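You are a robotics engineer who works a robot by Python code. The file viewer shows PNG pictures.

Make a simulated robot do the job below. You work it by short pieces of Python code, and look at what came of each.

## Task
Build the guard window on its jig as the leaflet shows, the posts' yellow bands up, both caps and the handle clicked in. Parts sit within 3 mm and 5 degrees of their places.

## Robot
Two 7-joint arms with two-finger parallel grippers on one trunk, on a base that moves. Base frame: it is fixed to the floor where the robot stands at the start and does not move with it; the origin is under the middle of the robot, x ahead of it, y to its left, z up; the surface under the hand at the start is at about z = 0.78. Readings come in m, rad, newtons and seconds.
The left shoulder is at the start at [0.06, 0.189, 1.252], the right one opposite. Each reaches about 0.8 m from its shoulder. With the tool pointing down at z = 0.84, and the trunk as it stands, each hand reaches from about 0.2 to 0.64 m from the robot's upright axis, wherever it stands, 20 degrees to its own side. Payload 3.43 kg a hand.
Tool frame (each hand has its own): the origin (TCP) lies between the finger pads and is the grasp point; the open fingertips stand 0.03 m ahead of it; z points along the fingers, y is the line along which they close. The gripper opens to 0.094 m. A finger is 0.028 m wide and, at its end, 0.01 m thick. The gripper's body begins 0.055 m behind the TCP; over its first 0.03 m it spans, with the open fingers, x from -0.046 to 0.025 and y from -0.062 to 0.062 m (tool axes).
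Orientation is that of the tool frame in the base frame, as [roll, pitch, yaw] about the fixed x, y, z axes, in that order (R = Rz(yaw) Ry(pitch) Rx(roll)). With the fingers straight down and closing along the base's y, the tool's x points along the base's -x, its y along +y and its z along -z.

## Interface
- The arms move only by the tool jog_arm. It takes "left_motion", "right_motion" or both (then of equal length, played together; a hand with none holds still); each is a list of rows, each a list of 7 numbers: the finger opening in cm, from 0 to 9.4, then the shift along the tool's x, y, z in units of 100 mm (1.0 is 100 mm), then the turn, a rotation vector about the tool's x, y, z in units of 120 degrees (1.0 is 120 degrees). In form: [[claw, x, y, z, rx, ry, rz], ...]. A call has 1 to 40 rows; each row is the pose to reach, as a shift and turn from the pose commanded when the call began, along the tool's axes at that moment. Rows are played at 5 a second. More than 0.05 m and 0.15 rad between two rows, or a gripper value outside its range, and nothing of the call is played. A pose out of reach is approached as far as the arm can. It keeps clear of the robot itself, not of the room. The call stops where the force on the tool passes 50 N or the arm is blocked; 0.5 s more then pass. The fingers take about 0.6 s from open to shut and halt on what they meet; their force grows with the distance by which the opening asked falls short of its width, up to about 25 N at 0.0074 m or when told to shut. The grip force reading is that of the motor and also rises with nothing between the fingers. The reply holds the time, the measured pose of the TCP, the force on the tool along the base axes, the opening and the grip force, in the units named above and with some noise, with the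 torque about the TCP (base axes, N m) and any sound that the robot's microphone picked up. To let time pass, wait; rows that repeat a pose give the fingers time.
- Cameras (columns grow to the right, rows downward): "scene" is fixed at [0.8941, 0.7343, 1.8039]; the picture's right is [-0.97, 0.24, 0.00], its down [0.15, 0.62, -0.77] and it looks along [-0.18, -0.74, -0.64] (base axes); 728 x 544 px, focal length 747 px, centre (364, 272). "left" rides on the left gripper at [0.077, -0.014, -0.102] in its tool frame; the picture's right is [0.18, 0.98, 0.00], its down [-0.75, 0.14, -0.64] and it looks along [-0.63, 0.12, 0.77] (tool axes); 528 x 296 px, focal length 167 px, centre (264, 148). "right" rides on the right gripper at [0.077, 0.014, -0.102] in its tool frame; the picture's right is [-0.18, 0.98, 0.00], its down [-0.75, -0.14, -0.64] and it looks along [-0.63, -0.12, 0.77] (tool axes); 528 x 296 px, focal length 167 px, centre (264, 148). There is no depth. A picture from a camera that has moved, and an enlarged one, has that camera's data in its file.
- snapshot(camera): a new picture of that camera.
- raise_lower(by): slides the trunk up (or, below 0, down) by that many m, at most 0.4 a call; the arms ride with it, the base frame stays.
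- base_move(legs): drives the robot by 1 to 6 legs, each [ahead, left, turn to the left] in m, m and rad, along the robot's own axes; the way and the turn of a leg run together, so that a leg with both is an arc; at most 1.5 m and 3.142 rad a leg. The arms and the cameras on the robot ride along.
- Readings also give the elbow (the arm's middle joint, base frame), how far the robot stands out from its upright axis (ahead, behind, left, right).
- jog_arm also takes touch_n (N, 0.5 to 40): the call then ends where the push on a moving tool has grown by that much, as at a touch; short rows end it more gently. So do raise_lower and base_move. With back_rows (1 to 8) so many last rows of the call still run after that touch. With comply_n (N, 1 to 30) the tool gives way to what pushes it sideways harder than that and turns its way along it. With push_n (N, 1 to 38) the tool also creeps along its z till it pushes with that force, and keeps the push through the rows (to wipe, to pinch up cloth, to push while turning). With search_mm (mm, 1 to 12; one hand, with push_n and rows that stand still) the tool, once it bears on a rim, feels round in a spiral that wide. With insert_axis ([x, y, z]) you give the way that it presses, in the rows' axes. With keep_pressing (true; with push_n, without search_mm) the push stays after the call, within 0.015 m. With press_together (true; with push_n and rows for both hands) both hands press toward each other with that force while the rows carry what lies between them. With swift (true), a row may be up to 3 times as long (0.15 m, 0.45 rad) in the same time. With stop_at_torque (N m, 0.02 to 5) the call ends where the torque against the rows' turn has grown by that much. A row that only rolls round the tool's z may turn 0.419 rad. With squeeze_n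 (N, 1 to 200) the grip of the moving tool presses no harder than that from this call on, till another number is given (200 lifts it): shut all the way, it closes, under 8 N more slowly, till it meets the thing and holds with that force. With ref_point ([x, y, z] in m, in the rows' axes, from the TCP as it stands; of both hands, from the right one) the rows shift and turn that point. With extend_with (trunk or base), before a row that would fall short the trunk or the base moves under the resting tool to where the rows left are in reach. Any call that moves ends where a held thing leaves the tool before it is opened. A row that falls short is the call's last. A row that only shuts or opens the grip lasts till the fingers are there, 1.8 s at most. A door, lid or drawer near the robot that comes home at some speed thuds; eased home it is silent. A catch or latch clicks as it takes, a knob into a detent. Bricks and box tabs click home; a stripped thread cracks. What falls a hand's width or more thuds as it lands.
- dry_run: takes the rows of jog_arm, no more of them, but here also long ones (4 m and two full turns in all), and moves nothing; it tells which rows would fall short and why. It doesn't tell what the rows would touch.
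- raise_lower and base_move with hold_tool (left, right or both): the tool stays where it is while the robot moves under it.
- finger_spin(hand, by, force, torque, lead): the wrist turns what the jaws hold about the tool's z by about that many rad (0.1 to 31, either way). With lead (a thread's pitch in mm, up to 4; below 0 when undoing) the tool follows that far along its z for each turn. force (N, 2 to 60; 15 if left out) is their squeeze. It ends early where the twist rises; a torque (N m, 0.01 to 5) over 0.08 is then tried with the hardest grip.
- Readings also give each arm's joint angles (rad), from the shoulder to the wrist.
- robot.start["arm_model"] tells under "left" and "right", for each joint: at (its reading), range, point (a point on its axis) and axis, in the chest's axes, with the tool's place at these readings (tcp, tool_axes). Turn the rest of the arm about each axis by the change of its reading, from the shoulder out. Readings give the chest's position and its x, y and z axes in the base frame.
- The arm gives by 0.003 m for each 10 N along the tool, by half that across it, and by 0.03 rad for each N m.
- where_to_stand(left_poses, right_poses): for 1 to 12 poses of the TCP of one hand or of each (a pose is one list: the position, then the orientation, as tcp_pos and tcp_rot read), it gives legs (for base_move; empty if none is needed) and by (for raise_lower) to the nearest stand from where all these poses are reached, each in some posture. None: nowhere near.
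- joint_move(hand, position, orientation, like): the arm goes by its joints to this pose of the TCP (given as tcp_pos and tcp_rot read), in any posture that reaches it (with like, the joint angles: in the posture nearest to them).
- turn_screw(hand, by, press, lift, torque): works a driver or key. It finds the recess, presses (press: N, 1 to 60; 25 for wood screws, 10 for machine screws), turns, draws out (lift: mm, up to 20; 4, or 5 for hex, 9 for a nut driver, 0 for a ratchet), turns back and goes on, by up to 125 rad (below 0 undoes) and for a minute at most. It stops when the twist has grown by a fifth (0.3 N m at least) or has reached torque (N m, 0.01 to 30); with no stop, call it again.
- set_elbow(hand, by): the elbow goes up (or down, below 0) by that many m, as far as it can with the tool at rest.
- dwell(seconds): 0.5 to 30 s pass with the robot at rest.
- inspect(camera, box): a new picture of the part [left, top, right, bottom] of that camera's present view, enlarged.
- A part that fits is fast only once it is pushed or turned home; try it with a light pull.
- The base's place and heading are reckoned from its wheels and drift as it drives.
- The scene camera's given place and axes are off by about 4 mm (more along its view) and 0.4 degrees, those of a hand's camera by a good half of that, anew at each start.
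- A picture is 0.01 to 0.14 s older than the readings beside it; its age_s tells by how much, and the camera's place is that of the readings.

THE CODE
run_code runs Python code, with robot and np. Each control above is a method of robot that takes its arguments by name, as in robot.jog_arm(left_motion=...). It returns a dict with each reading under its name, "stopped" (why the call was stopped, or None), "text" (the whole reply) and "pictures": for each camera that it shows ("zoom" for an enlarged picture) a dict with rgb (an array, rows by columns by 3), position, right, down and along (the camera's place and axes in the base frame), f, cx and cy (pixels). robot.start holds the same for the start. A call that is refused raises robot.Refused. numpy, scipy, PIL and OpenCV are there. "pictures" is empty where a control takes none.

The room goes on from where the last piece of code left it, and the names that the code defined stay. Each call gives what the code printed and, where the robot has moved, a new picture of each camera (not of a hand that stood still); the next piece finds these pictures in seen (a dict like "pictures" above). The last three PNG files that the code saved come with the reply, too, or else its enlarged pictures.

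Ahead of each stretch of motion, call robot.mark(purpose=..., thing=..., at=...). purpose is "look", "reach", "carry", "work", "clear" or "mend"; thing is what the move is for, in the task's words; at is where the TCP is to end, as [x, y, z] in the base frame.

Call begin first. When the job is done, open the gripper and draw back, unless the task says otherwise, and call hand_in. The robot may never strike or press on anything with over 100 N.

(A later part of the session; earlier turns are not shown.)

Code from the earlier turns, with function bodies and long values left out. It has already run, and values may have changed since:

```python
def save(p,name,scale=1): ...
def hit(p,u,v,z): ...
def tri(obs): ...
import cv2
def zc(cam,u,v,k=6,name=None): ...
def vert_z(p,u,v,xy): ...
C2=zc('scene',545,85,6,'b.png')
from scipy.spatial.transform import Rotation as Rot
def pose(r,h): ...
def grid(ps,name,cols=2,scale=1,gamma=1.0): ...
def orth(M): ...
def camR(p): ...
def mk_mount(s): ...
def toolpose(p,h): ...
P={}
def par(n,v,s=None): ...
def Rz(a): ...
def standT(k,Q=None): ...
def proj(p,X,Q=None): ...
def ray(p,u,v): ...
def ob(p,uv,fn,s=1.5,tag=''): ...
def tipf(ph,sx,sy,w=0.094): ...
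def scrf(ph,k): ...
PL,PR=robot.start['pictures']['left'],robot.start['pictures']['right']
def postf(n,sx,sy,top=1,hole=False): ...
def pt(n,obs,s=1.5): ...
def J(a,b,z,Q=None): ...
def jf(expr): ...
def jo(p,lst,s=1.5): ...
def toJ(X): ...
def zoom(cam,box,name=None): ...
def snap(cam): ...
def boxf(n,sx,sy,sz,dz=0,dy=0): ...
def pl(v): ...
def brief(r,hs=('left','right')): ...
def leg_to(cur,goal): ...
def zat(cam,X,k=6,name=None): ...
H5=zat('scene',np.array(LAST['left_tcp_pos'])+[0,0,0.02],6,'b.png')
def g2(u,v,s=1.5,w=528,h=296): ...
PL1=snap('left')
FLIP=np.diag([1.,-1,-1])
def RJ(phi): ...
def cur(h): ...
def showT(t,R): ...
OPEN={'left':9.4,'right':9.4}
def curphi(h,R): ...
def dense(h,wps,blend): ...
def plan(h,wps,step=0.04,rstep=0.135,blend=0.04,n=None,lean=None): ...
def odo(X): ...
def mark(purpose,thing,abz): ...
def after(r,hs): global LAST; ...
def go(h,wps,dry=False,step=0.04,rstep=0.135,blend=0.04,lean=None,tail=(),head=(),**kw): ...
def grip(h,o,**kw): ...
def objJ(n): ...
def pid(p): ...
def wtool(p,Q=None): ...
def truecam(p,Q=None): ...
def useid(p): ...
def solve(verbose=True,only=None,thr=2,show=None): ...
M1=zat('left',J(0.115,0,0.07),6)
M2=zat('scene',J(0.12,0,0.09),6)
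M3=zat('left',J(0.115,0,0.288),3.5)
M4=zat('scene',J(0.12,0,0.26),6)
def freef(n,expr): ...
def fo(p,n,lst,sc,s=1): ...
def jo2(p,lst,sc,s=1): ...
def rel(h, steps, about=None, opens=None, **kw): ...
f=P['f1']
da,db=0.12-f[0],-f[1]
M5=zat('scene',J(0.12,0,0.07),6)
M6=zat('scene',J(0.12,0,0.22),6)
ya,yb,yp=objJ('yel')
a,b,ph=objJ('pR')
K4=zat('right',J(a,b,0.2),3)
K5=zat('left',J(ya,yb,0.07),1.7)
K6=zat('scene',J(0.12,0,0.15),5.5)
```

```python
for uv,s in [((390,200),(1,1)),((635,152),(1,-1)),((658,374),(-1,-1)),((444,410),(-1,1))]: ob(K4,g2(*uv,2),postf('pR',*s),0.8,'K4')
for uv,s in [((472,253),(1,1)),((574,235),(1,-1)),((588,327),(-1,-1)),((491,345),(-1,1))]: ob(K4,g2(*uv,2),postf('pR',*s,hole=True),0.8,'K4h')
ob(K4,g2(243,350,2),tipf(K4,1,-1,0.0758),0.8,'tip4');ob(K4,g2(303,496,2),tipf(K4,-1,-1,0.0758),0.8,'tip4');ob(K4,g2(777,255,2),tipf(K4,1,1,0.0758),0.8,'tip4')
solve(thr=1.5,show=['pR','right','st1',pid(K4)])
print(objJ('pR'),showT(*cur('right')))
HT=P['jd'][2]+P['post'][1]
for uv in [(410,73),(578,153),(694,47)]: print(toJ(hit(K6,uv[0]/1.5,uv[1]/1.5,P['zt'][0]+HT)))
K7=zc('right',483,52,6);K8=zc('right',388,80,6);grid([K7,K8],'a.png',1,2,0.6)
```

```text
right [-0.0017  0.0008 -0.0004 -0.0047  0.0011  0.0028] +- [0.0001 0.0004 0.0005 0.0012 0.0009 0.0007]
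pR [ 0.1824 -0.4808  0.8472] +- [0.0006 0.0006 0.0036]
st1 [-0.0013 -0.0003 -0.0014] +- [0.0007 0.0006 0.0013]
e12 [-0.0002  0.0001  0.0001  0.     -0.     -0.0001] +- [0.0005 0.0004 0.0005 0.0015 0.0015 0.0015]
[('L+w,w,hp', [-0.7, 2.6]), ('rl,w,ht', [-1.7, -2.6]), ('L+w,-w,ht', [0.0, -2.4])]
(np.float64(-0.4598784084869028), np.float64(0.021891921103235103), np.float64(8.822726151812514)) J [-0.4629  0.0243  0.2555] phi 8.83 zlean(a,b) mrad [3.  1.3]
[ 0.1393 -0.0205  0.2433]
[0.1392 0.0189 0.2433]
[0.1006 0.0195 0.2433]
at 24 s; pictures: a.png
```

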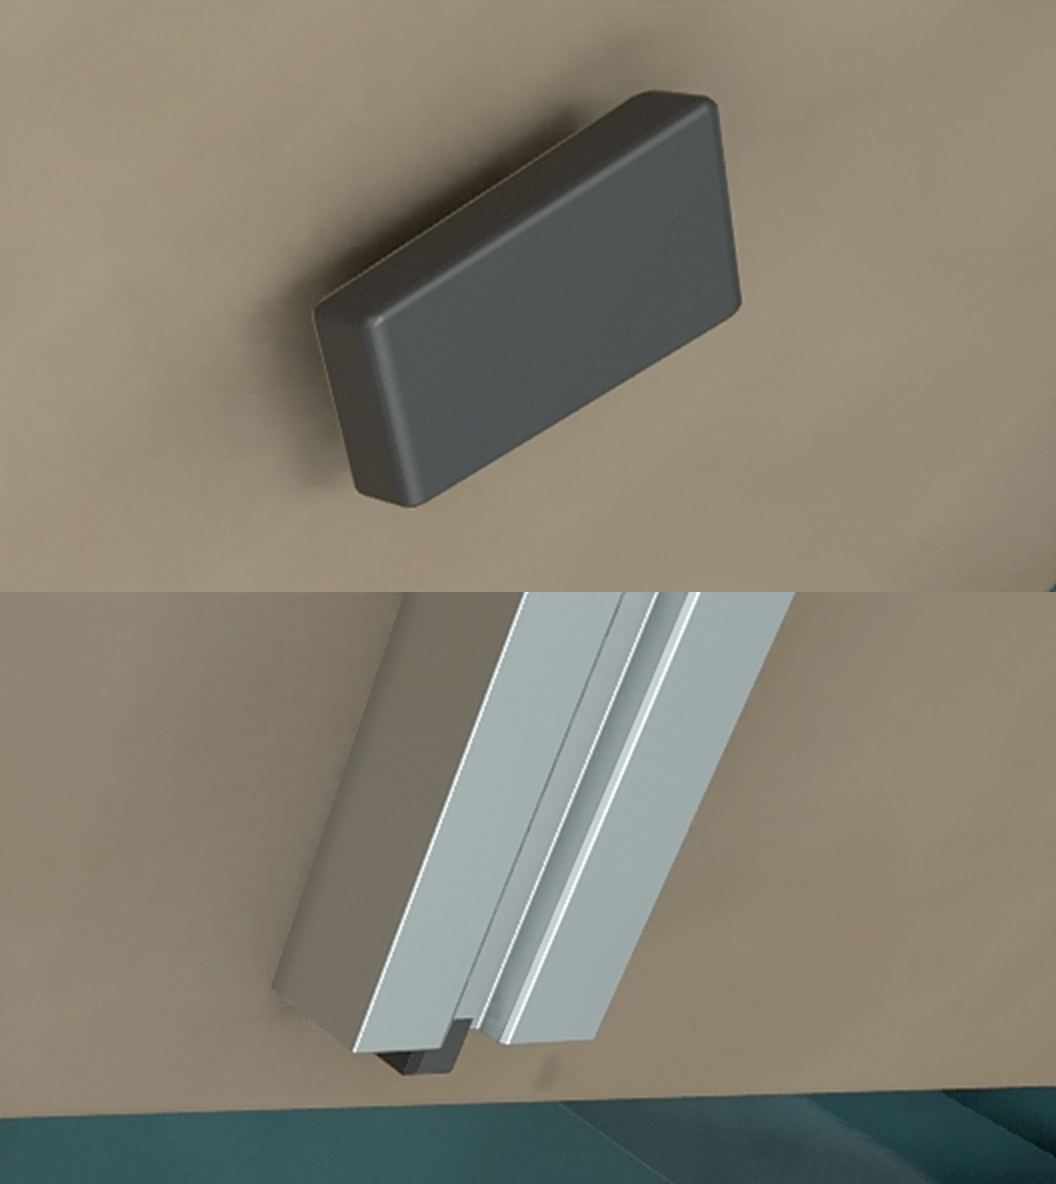

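```python
ob(K8,g2(354,1053,2),boxf('mid',-1,1,1),1,'m');ob(K8,g2(595,1039,2),boxf('mid',-1,-1,1),1,'m');ob(K8,g2(272,987,2),boxf('mid',-1,1,0),1,'m')
a,b,ph=objJ('pR')
go('right',[(a,b,0.175,ph,6.0)],step=0.03)
t,R=cur('right');off=R.T@(postf('pR',0,0)(P)-t);print(off)
assert abs(off[1])<0.0025 and abs(off[0])<0.004
r=grip('right',0)
assert 0.040<r['right_width']<0.047
mark('carry','right post',(-0.12,0,0.22))
go('right',[(a+0.01,b,0.28,8),(-0.17,0.008,0.28,1),(-0.12-off[0],0,0.265,0)],blend=0.06)
M1=zat('right',J(-0.115,0,0.07),6);M2=zat('scene',J(-0.12,0,0.09),6);M3=zat('right',J(-0.115,0,0.288),3.5);M4=zat('scene',J(-0.12,0,0.26),6)
grid([M1,M3],'a.png',1,2,0.6);grid([M2],'b.png',1,1.5,0.6);grid([M4],'c.png',1,1,0.6)
```

```text
5 rows
t 25.4 stopped: None
  right [0.1868, -0.4808, 0.9553] [-3.139, 0.0, 0.847] F [0.8, 0.1, -0.1] M [0.02, 0.01, 0.03] w 0.0617 0.0 q [0.77, 0.644, 0.463, 1.836, -0.002, 0.199, 0.653]
   right joints allow a turn about the tool's z of: [2.269, -3.665]
   right J [-0.4584  0.0204  0.1749] phi 8.81 zlean(a,b) mrad [-1.3  1.5]
[-0.0013 -0.0018 -0.0242]
t 26.3 stopped: None
  right [0.1854, -0.481, 0.9542] [-3.14, 0.002, 0.847] F [-0.2, -0.7, 0.1] M [-0.06, 0.01, 0.04] w 0.0443 25.3 q [0.773, 0.646, 0.464, 1.836, 0.003, 0.192, 0.646]
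   right joints allow a turn about the tool's z of: [2.269, -3.665]
   right J [-0.4595  0.0198  0.1744] phi 8.73 zlean(a,b) mrad [-0.1  0.3]
13 rows
t 29.4 stopped: None
  right [0.4634, -0.2775, 1.0465] [-3.14, 0.005, 0.692] F [-0.1, -0.9, -3.4] M [0.04, 0.0, 0.02] w 0.0443 25.6 q [-0.38, 0.271, 0.459, 2.114, -0.021, 0.3, 1.977]
   right joints allow a turn about the tool's z of: [1.047, -4.887]
   right J [-0.1157 -0.0002  0.2673] phi -0.21 zlean(a,b) mrad [-8.4  1.8]
at 29 s; pictures: scene, right, a.png, b.png, c.png
```

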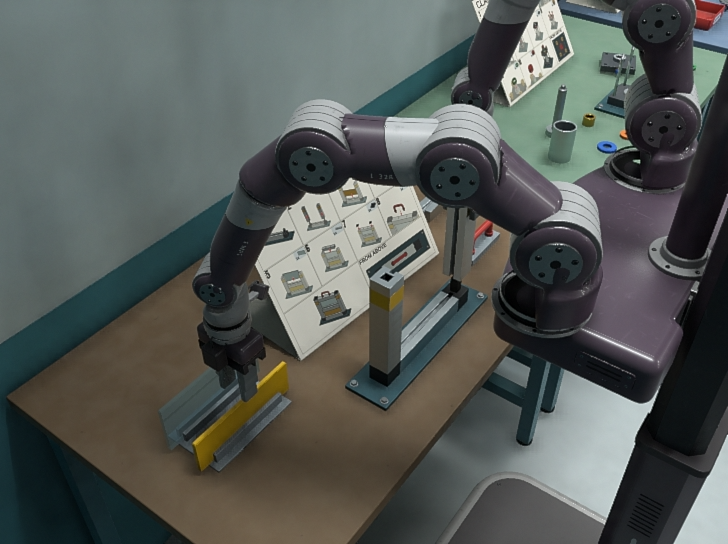

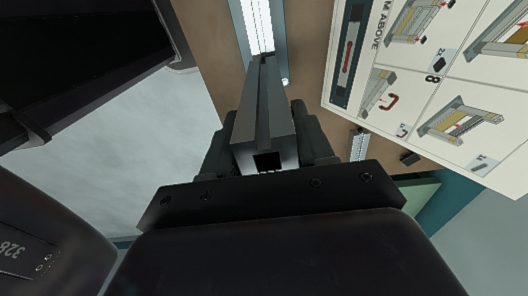

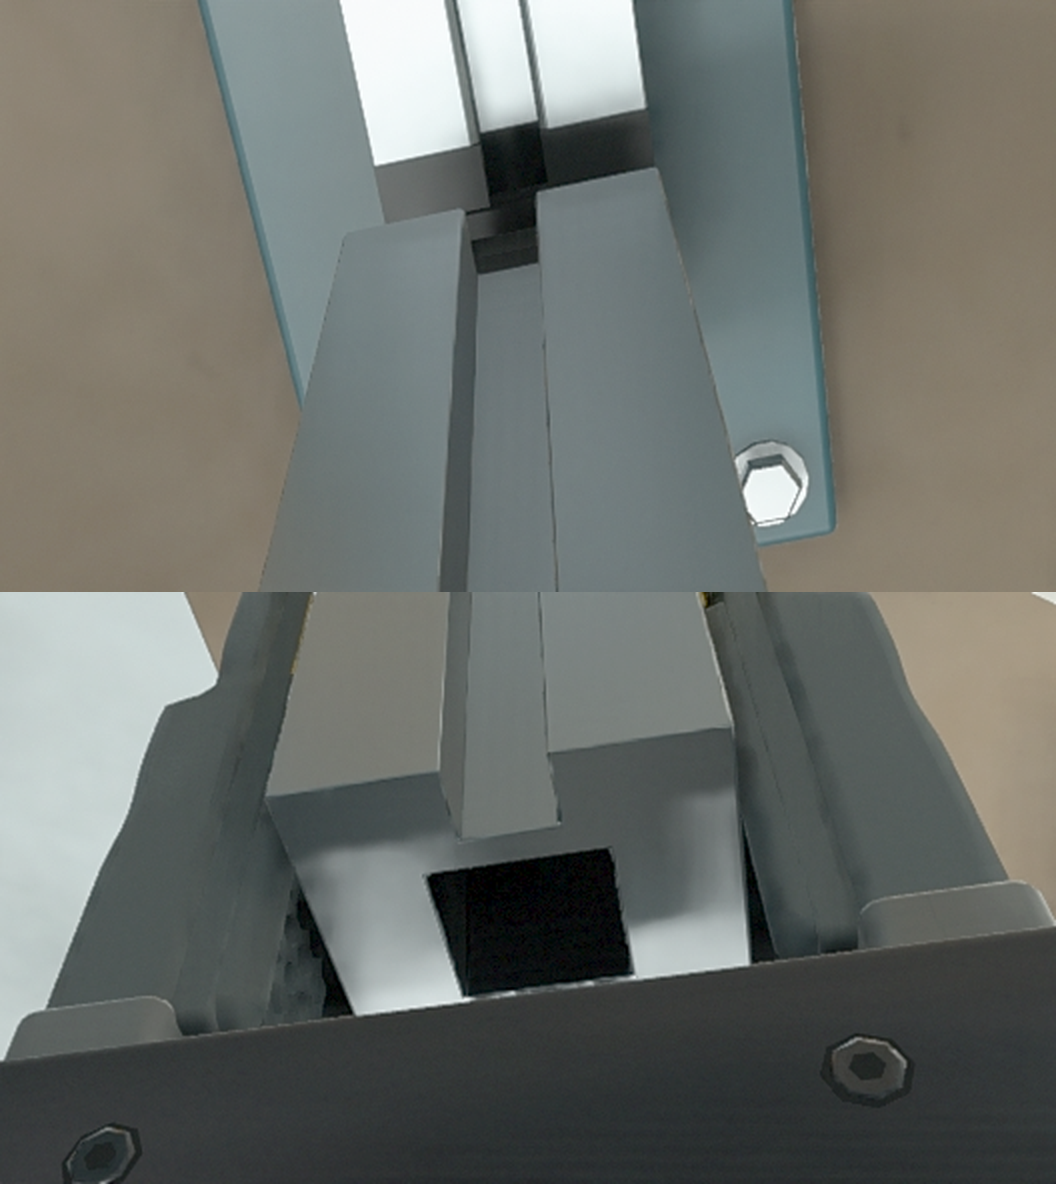

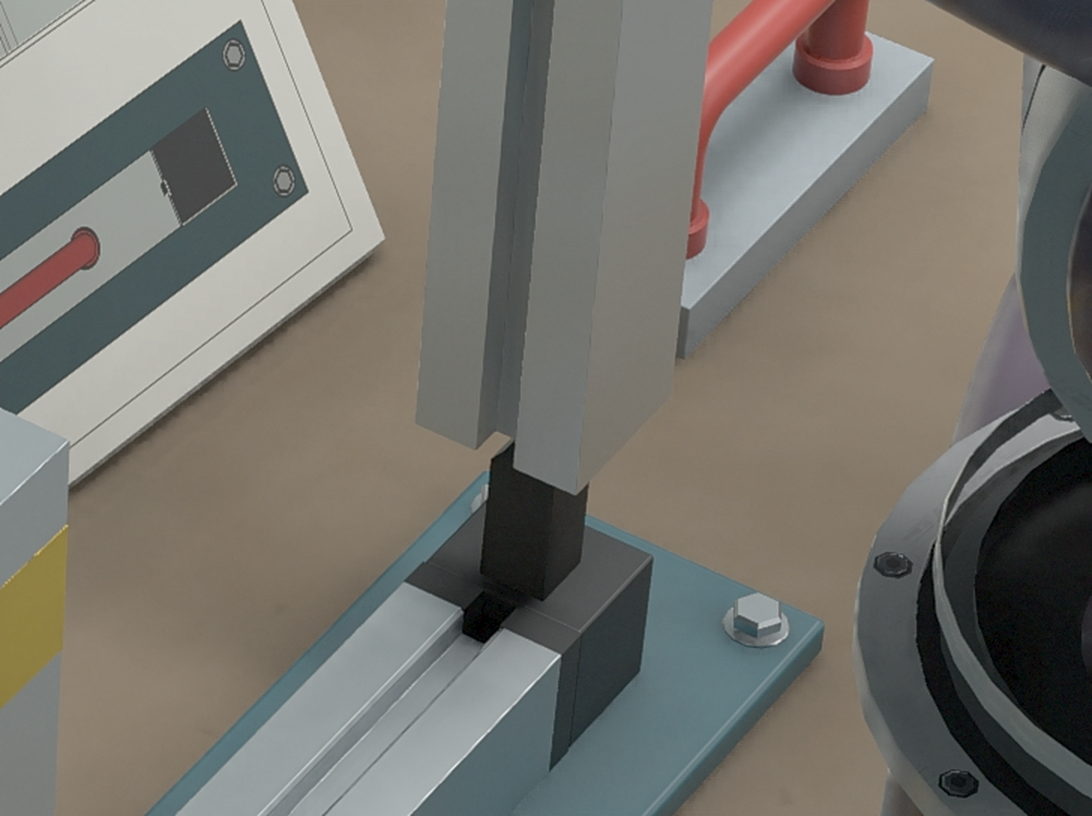

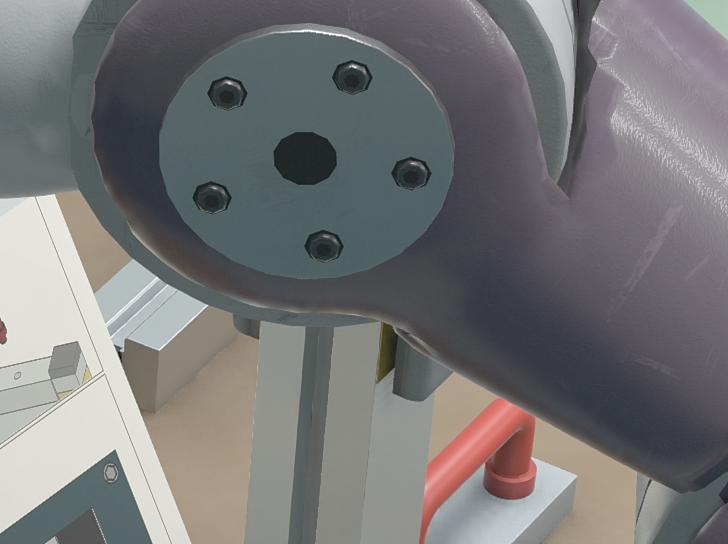

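```python
par('f2',[-0.12,0,0.092,0,0,0],[.01,.01,.01,.03,.03,.03])
fo(M1,'f2',[((343,234),'w,w,0'),((657,167),'w,-w,0')],2)
jo2(M1,[((374,166),'-rl,w,ht'),((646,108),'-rl,-w,ht')],2)
fo(M3,'f2',[((265,798),'w,w,H'),((733,727),'w,-w,H'),((426,875),'h,h,H'),((612,847),'h,-h,H'),((635,974),'-h,-h,H'),((464,995),'-h,h,H')],2)
fo(M2,'f2',[((416,422),'w,-w,0'),((576,494),'w,w,0'),((672,397),'-w,w,0')],1.5)
jo2(M2,[((653,559),'-L-w,w,ht'),((560,656),'-rl,w,ht'),((404,583),'-rl,-w,ht'),((542,601),'-L+pw,pw,ht')],1.5)
solve(thr=1.5,show=['f2','jig','jd','post','right','st1',pid(M1)]);print(showT(*cur('right')))
CAP_a=zc('right',410,158,6)
f=P['f2'];da,db=-0.12-f[0],-f[1]
assert abs(da)<0.005 and abs(db)<0.005
D=f[2]-P['jd'][2]
r=rel('right',[(da,db,-z,*(-f[3:])) for z in (0.004,0.008,0.012,0.016,0.021,0.026,0.031,0.036,D-0.007,D-0.003,D,D+0.002,D+0.004,D+0.006)],about=f[:3],touch_n=10)
M5=zat('scene',J(-0.12,0,0.07),6);grid([M5],'a.png',1,1.5,0.6)
```

```text
right [-0.0017  0.0008 -0.0004 -0.0047  0.0012  0.0028] +- [0.0001 0.0003 0.0005 0.0011 0.0009 0.0007]
post [0.0197 0.1992 0.0084] +- [0.     0.0004 0.    ]
jig [ 0.5502 -0.2038  0.6927] +- [0.0006 0.0006 0.0013]
jd [0.1199 0.0102 0.0442 0.0078 0.033  0.1    0.0197 0.0052] +- [0.0002 0.0004 0.0004 0.0001 0.0002 0.0001 0.0001 0.0003]
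st1 [-0.0013 -0.0003 -0.0015] +- [0.0007 0.0006 0.0013]
f2 [-0.1171  0.001   0.0925  0.0053  0.0054 -0.0052] +- [0.0003 0.0002 0.0005 0.0018 0.0022 0.0042]
e16 [-0.0001  0.0003 -0.0006  0.0002 -0.0002 -0.0001] +- [0.0004 0.0004 0.0004 0.0014 0.0014 0.0015]
[('L+w,w,hp', [-0.7, 2.5]), ('rl,w,ht', [-1.8, -2.7]), ('L+w,-w,ht', [-0.1, -2.4]), ('-L-w,w,ht', [0.2, -2.4])]
J [-0.1156  0.0001  0.2667] phi -0.19 zlean(a,b) mrad [-8.2  1.8]
t 32.8 stopped: stopped in row 14 (right hand): the force on the tool changed by as much as was asked; the commanded pose now lies on the row's line, as far along as the tool got
  right [0.4599, -0.2786, 0.9997] [3.138, 0.002, 0.7] F [-0.1, 0.2, -4.8] M [0.0, 0.01, -0.01] w 0.0443 25.6 q [-0.37, 0.389, 0.538, 2.059, -0.026, 0.154, 1.963]
   right joints allow a turn about the tool's z of: [1.047, -4.887] | stopped in row 14 (right hand): the force on the tool changed by as much as was asked; the commanded pose now lies on the row's line, as far along as the tool got
   right J [-0.1191 -0.0007  0.2202] phi 0.44 zlean(a,b) mrad [-4.9 -3.4]
at 33 s; pictures: scene, right, a.png
```

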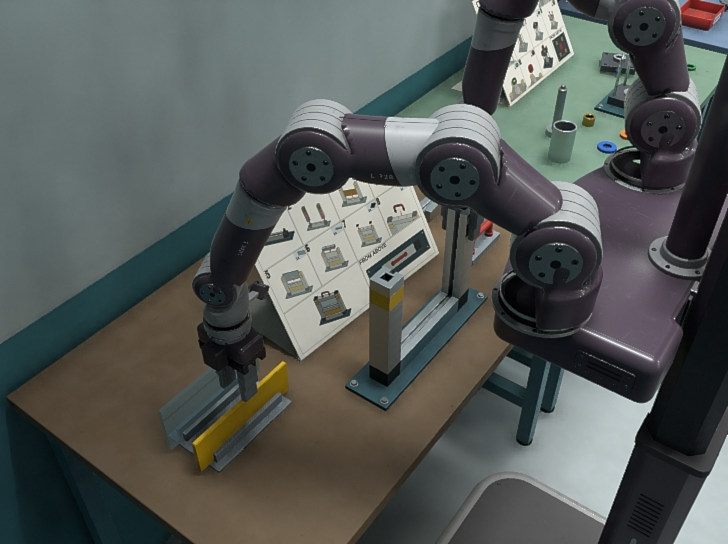

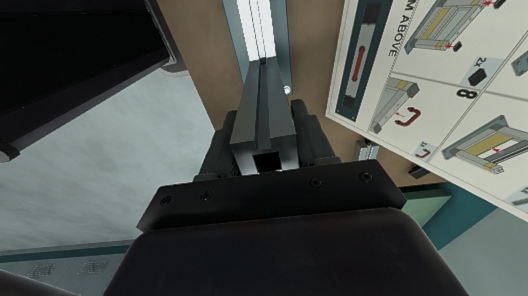

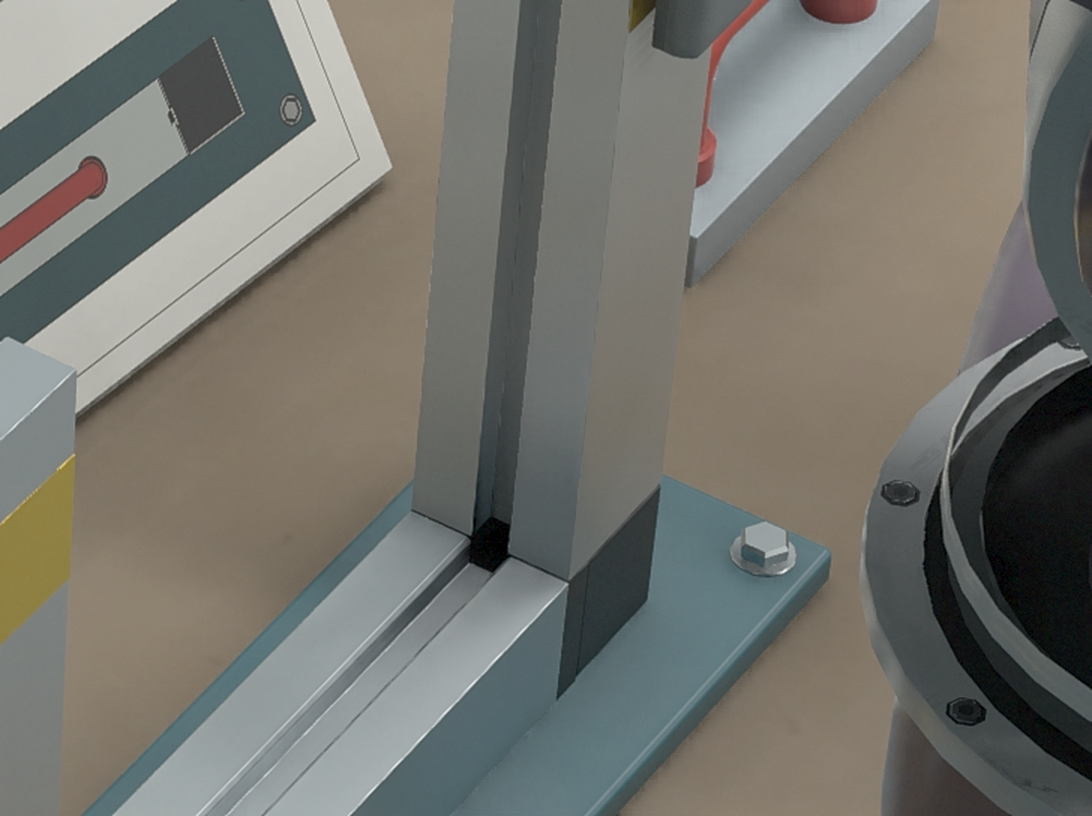

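```python
print(toJ(vert_z(M5,569/1.5,581/1.5,J(-0.1002,0.0197,0)[:2])))
t,R=wtool(PR)
for uv in [(565,28),(612,76),(666,25)]:
    o,d=ray(C2,*uv);o=R.T@(o-t);d=R.T@d
    print(uv,[o+d*(y-o[1])/d[1] for y in (0.014,0.03)])
t,R=wtool(PL1)
for uv in [(616,93),(680,143),(728,108),(662,20),(203,5),(203,60)]:
    o,d=ray(H5,*uv);o=R.T@(o-t);d=R.T@d
    print(uv,[o+d*(y-o[1])/d[1] for y in (0.0,0.02)])
ma,mb,mp=objJ('mid');print(ma,mb,mp)
MOFF=-0.027
ga,gb=ma+MOFF*np.cos(np.radians(mp)),mb+MOFF*np.sin(np.radians(mp))
go('right',[(ga,gb,0.033,mp,6.5)],dry=True)
```

```text
[-0.1003  0.0198  0.0447]
(565, 28) [array([ 0.0691,  0.014 , -0.1098]), array([ 0.0596,  0.03  , -0.1175])]
(612, 76) [array([ 0.0892,  0.014 , -0.0915]), array([ 0.0795,  0.03  , -0.0995])]
(666, 25) [array([ 0.1048,  0.014 , -0.1069]), array([ 0.0949,  0.03  , -0.1147])]
(616, 93) [array([ 0.0748,  0.    , -0.1095]), array([ 0.0875,  0.02  , -0.1262])]
(680, 143) [array([ 0.0942,  0.    , -0.1024]), array([ 0.1064,  0.02  , -0.1192])]
(728, 108) [array([ 0.1074,  0.    , -0.1185]), array([ 0.1193,  0.02  , -0.1349])]
(662, 20) [array([ 0.0873,  0.    , -0.1364]), array([ 0.0997,  0.02  , -0.1523])]
(203, 5) [array([-0.0564,  0.    , -0.0839]), array([-0.0402,  0.02  , -0.1012])]
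(203, 60) [array([-0.057 ,  0.    , -0.0659]), array([-0.0409,  0.02  , -0.0837])]
-0.4270560418580704 -0.21139338368978383 1.3088459208723024
13 every row is in reach
at 33 s; pictures: scene
```

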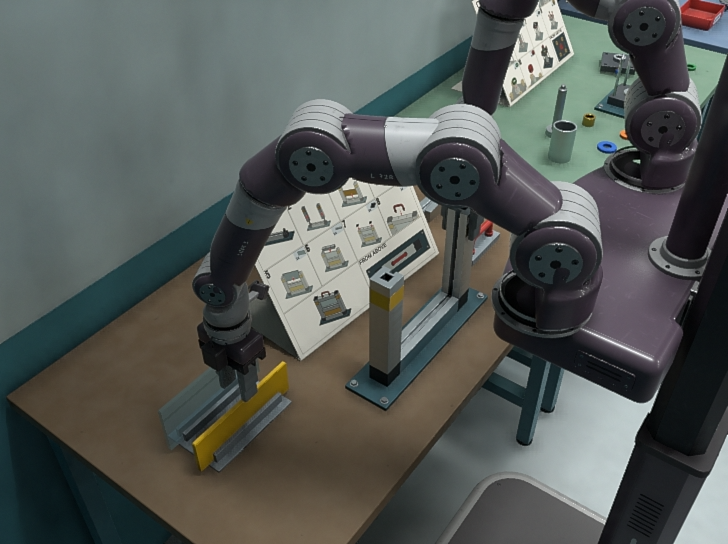

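```python
mark('clear','right post',(-0.12,0,0.30))
go('right',[(-0.1191,-0.0007,0.30,0.4,6.5),(-0.37,-0.05,0.27,1,6.5),(ga,gb,0.11,mp,6.5)],head=(6.5,6.5),blend=[0.022,0.08])
K6=zat('scene',J(0.12,0,0.23),6)
ytop=P['yeld'][2]+P['yeld'][3]
for uv in [(561,594),(599,594),(466,1124),(487,1124)]: print(toJ(hit(K5,*g2(*uv,2),P['zt'][0]+ytop-0.003)))
ya,yb,yp=objJ('yel');print(ya,yb,yp,ytop)
mark('reach','yellow panel',(ya+0.028,yb,ytop+0.007))
go('left',[(ya+0.028,yb,0.112,180+yp,3.0),(ya+0.028,yb,ytop+0.007,180+yp,2.6)],step=0.02,blend=0.015)
K9=zat('left',J(ya+0.04,yb,0.07),1.7);K10=zat('right',J(ga-0.04,gb,0.03),2);grid([K9,K10],'a.png',1,2,0.8)
K11=zat('scene',J(ya+0.028,yb,0.08),6,'b.png')
```

```text
18 rows
t 37.0 stopped: None
  right [0.334, -0.6573, 0.8857] [3.141, -0.008, 0.71] F [-0.2, 0.4, -0.5] M [-0.04, 0.02, 0.01] w 0.0652 0.0 q [0.466, 1.363, 0.129, 0.88, 0.012, 0.771, 1.082]
   right joints allow a turn about the tool's z of: [1.92, -4.014]
   right J [-0.4576 -0.2093  0.1055] phi 0.98 zlean(a,b) mrad [8.5 2.2]
[ 0.2778 -0.1313  0.0713]
[ 0.2762 -0.1228  0.0713]
[ 0.4601 -0.1315  0.0713]
[ 0.4584 -0.1226  0.0713]
0.34974404815110355 -0.12533980656480714 -0.039251966642264 0.07428745221235103
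5 rows
t 39.0 stopped: None
  left [0.9218, -0.0603, 0.8626] [-3.142, -0.003, -2.449] F [0.4, 0.8, -0.5] M [0.0, 0.0, 0.02] w 0.0267 0.1 q [0.506, 1.091, 0.452, 1.141, 0.01, 0.456, 1.049]
   left joints allow a turn about the tool's z of: [4.014, -1.92]
   left J [ 0.3759 -0.127   0.0813] phi 179.84 zlean(a,b) mrad [-4.7 -1.3]
at 39 s; pictures: scene, right, left, a.png, b.png
```

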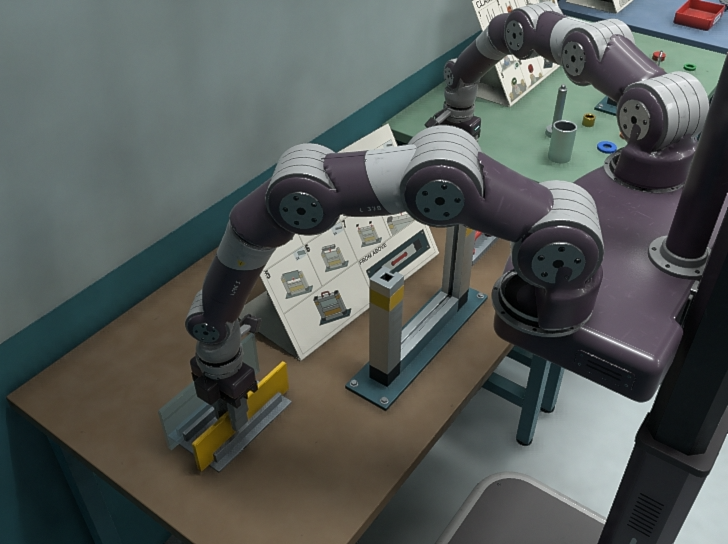

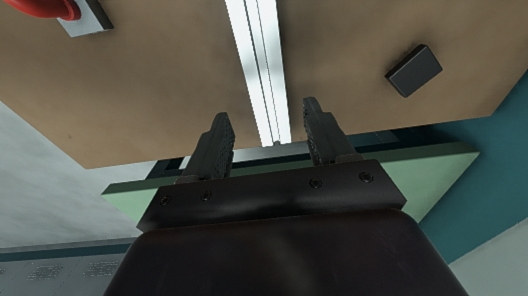

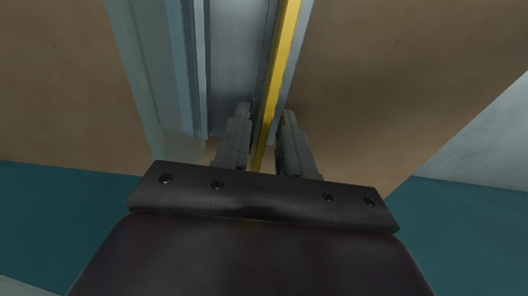

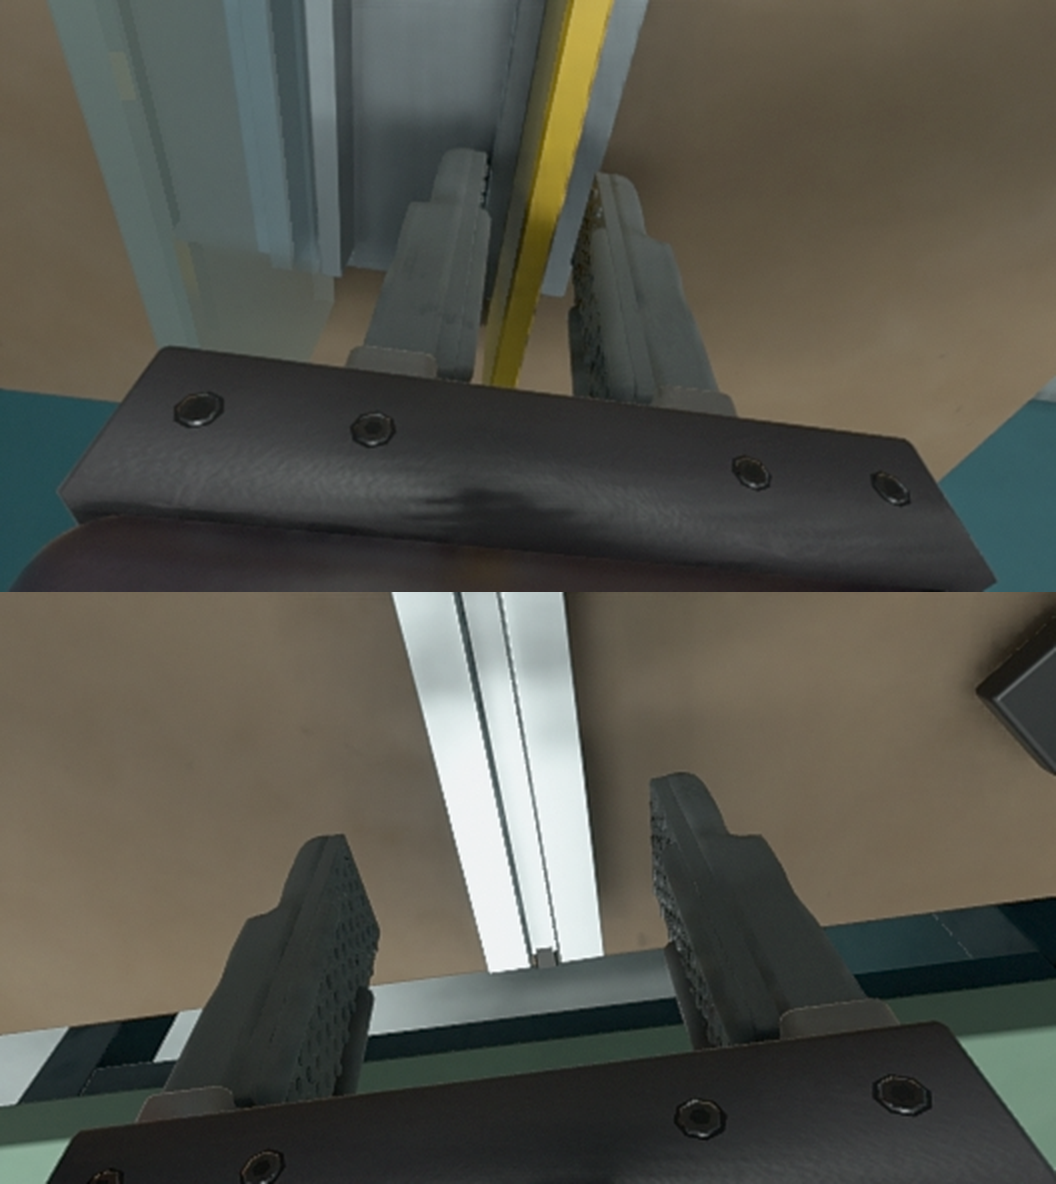

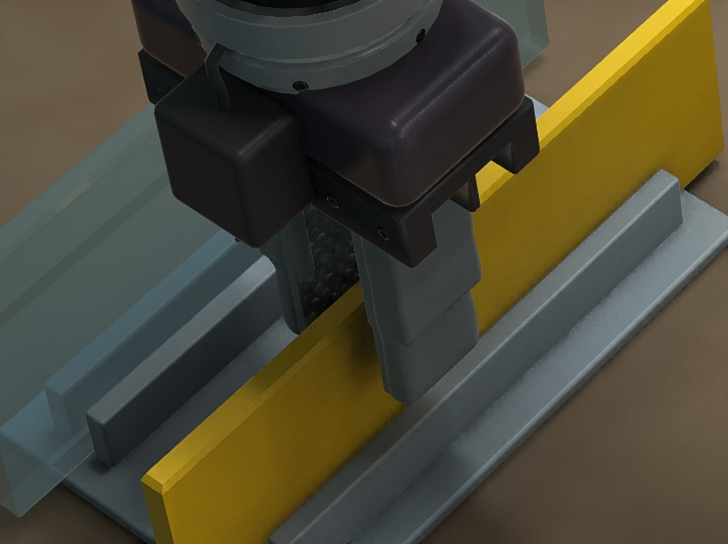

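```python
r=grip('left',0)
assert 0.004<r['left_width']<0.014
t,R=cur('left');tj=toJ(t);yoff=tj[0]-ya;print(yoff)
mark('carry','yellow panel',(yoff,0,0.112))
go('left',[(tj[0],tj[1],0.17),(0.32,-0.04,0.35),(0.08,0,0.345,180),(yoff,0,0.328,180)],blend=[0.04,0.06,0.03],lean='keep')
M1=zat('left',J(0.10,0,0.255),4);M2=zat('scene',J(0.10,0,0.265),6);M3=snap('left');M4=zat('scene',J(-0.10,0,0.265),6)
grid([M1,M3],'a.png',1,2,0.7);grid([M2],'b.png',1,1.5,0.7);grid([M4],'c.png',1,1.5,0.7)
```

```text
t 39.6 stopped: None
  left [0.9217, -0.06, 0.8627] [-3.142, -0.003, -2.449] F [-0.1, 0.2, 0.0] M [-0.03, 0.03, 0.01] w 0.0076 24.9 q [0.508, 1.089, 0.454, 1.141, 0.009, 0.456, 1.049]
   left joints allow a turn about the tool's z of: [4.014, -1.92]
   left J [ 0.376  -0.1266  0.0814] phi 179.83 zlean(a,b) mrad [-4.6 -0.6]
0.02624939241566071
17 rows
t 44.1 stopped: None
  left [0.5712, -0.1844, 1.1051] [3.14, -0.003, -2.441] F [0.2, -0.4, -1.1] M [0.05, -0.02, 0.02] w 0.0076 24.9 q [-0.45, 0.045, 0.539, 2.009, 0.003, 0.546, 2.021]
   left joints allow a turn about the tool's z of: [4.887, -0.873]
   left J [0.0265 0.0011 0.3255] phi -179.63 zlean(a,b) mrad [-1.5  2.3]
at 44 s; pictures: scene, left, a.png, b.png, c.png
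```

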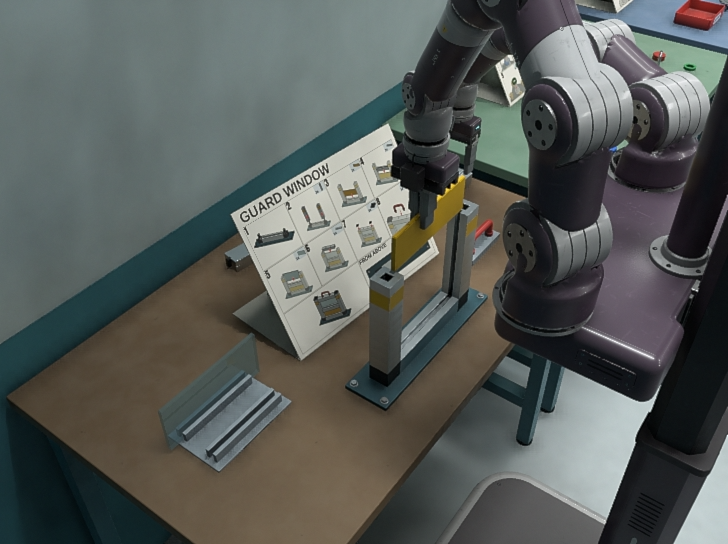

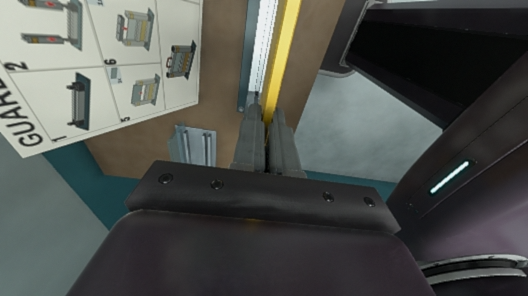

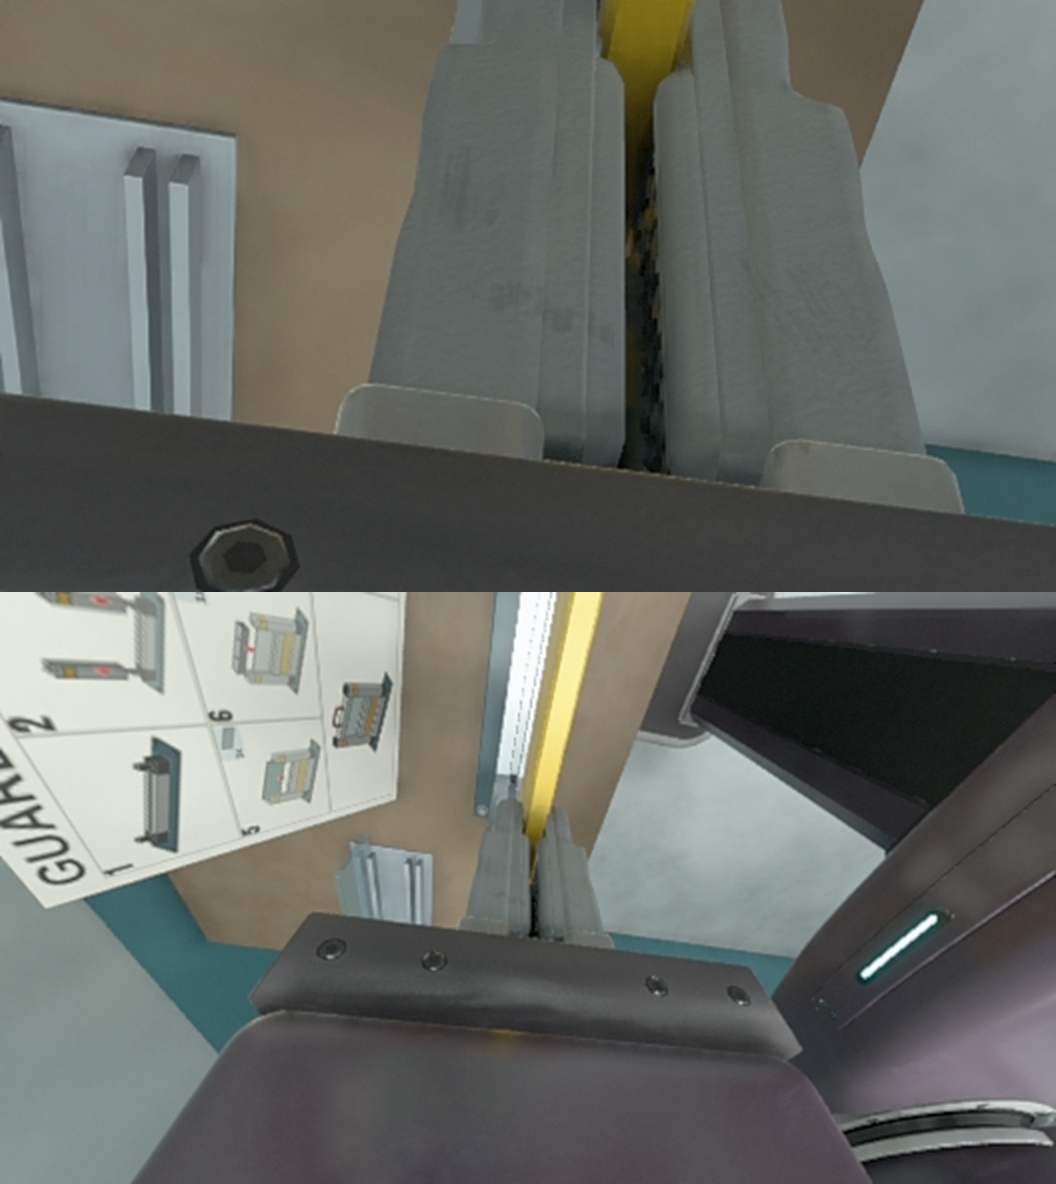

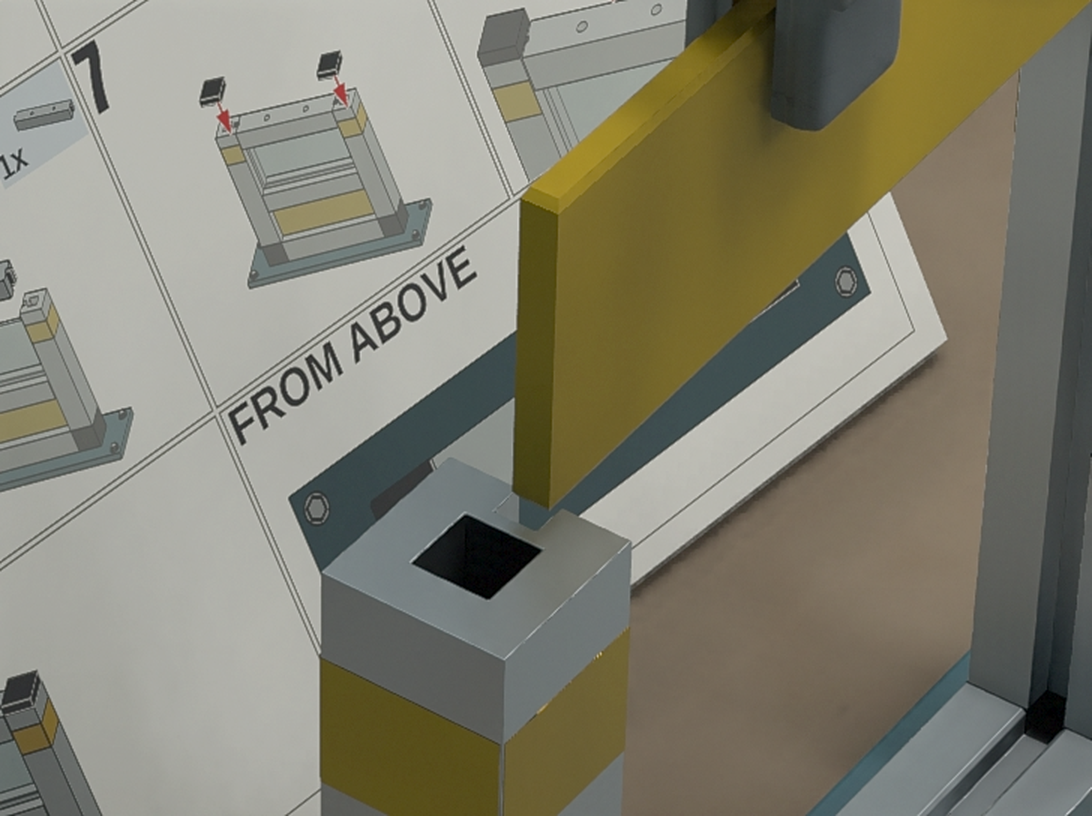

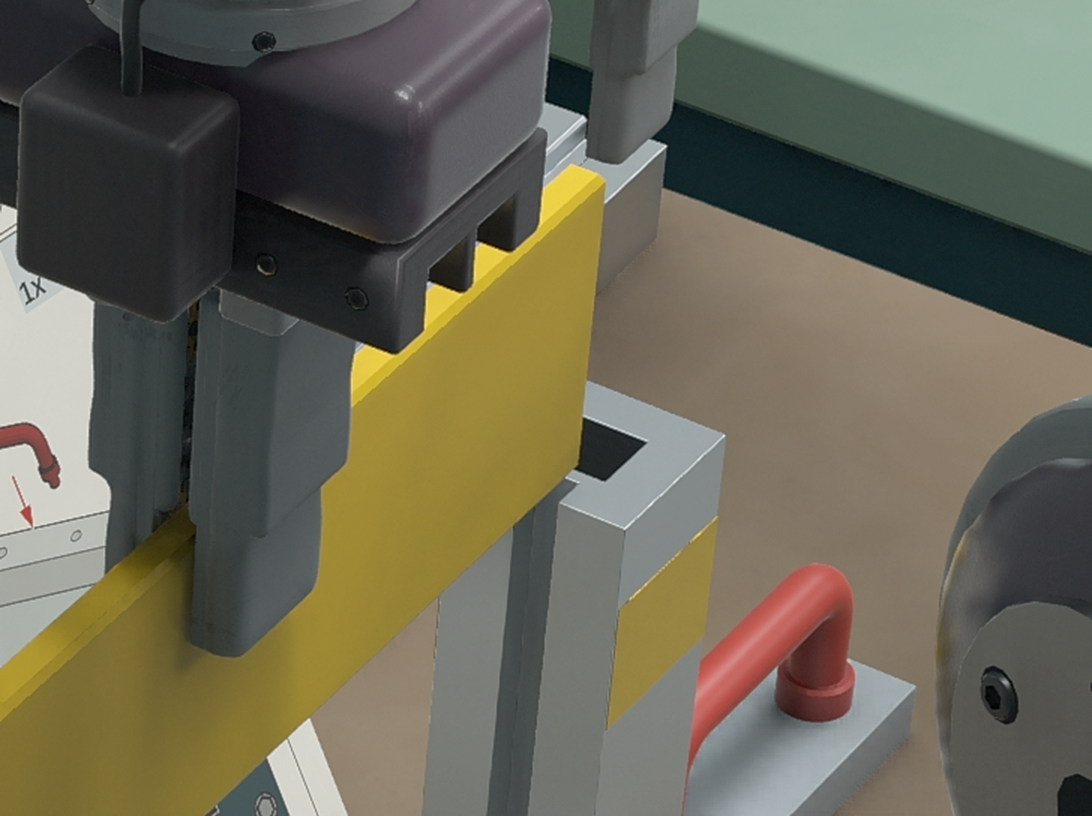

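```python
def heldf(n,ph,expr,dn):
    code=compile(expr,'e','eval')
    def f(Q):
        t,R=wtool(ph,Q);a=Q[n];d=Q[dn];loc=np.array(eval(code,dict(l=d[0],w=d[1],H=d[2],Q=Q)),float)
        return t+R@BASE[n]@(a[:3]+cv2.Rodrigues(a[3:].copy())[0]@loc)
    return f
BASE={}
def ho(p,n,ph,dn,lst,sc,s=1):
    for uv,e in lst: ob(p,g2(*uv,sc) if p['cam']!='scene' else g2(*uv,sc,728,544),heldf(n,ph,e,dn),s,n+e)
BASE['hy']=(Rz(np.pi)@FLIP).T
par('hy',[-yoff,0,P['yeld'][3]-tj[2],0,-0.0046,0],[.0015,.0004,.001,.003,.01,.002]);useid(M3)
ho(M2,'hy',M3,'yeld',[((521,199),'l,-w,H-.003'),((558,214),'l,w,H-.003'),((550,509),'l,w,0'),((513,493),'l,-w,0')],1.5)
ho(M4,'hy',M3,'yeld',[((605,186),'-l,w,H-.003'),((579,465),'-l,w,0')],1.5)
def topf(n,side,expr):
    code=compile(expr,'e','eval')
    def f(Q):
        w,H,h=Q['post'];a=Q[n];x,y=eval(code,dict(w=w,h=h));v=Rz(a[2])@[x,y,0]
        return J(side*Q['jd'][0]+a[0]+v[0],a[1]+v[1],Q['jd'][2]+H,Q)
    return f
def to(p,n,side,lst,sc,s=1):
    if n not in P: par(n,[0,0,0],[.001,.001,.03])
    for uv,e in lst: ob(p,g2(*uv,sc) if p['cam']!='scene' else g2(*uv,sc,728,544),topf(n,side,e),s,n+e)
to(M2,'tL',1,[((323,571),'w,-w'),((505,659),'w,w'),((631,543),'-w,w'),((449,458),'-w,-w'),((412,562),'h,-h'),((488,599),'h,h'),((543,550),'-h,h'),((466,514),'-h,-h')],1.5)
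to(M4,'tR',-1,[((624,530),'w,w'),((726,435),'-w,w'),((604,482),'h,h'),((649,441),'-h,h')],1.5)
solve(thr=1.5,show=['hy','tL','tR','yeld',pid(M3)])
for e in ('l,0,0','-l,0,0','l,0,H','-l,0,H'): print(e,toJ(heldf('hy',M3,e,'yeld')(P)))
print(toJ(topf('tL',1,'-.012,0')(P)),toJ(topf('tR',-1,'.012,0')(P)),showT(*cur('left')))
M5=zc('left',266,55,2.7);grid([M5],'a.png',1,2.5,0.9)
```

```text
yeld [0.1069 0.0039 0.0688 0.0056] +- [0.0002 0.0001 0.0003 0.0006]
hy [-0.0263  0.0001 -0.0761  0.0013 -0.0034 -0.0002] +- [0.0009 0.0004 0.0008 0.0025 0.0025 0.0016]
e23 [-0.0001  0.0001 -0.0001  0.0003  0.0003 -0.0001] +- [0.0005 0.0005 0.0006 0.0015 0.0015 0.0013]
tL [-0.0003 -0.0007 -0.0026] +- [0.0003 0.0002 0.0053]
tR [-0.0008 -0.0003 -0.0091] +- [0.0004 0.0003 0.0096]
[('L+w,w,hp', [-0.7, 2.5]), ('rl,w,ht', [-1.9, -2.6]), ('L+w,-w,ht', [-0.1, -2.4]), ('-L-w,w,ht', [0.2, -2.4])]
l,0,0 [0.107  0.0021 0.2495]
-l,0,0 [-0.1067  0.0008  0.2491]
l,0,H [0.1069 0.0018 0.3183]
-l,0,H [-0.1068  0.0005  0.3179]
[ 0.1076 -0.0007  0.2436] [-0.1088 -0.0004  0.2436] J [0.0265 0.0013 0.3254] phi -179.64 zlean(a,b) mrad [-1.5  2.8]
at 44 s; pictures: a.png
```

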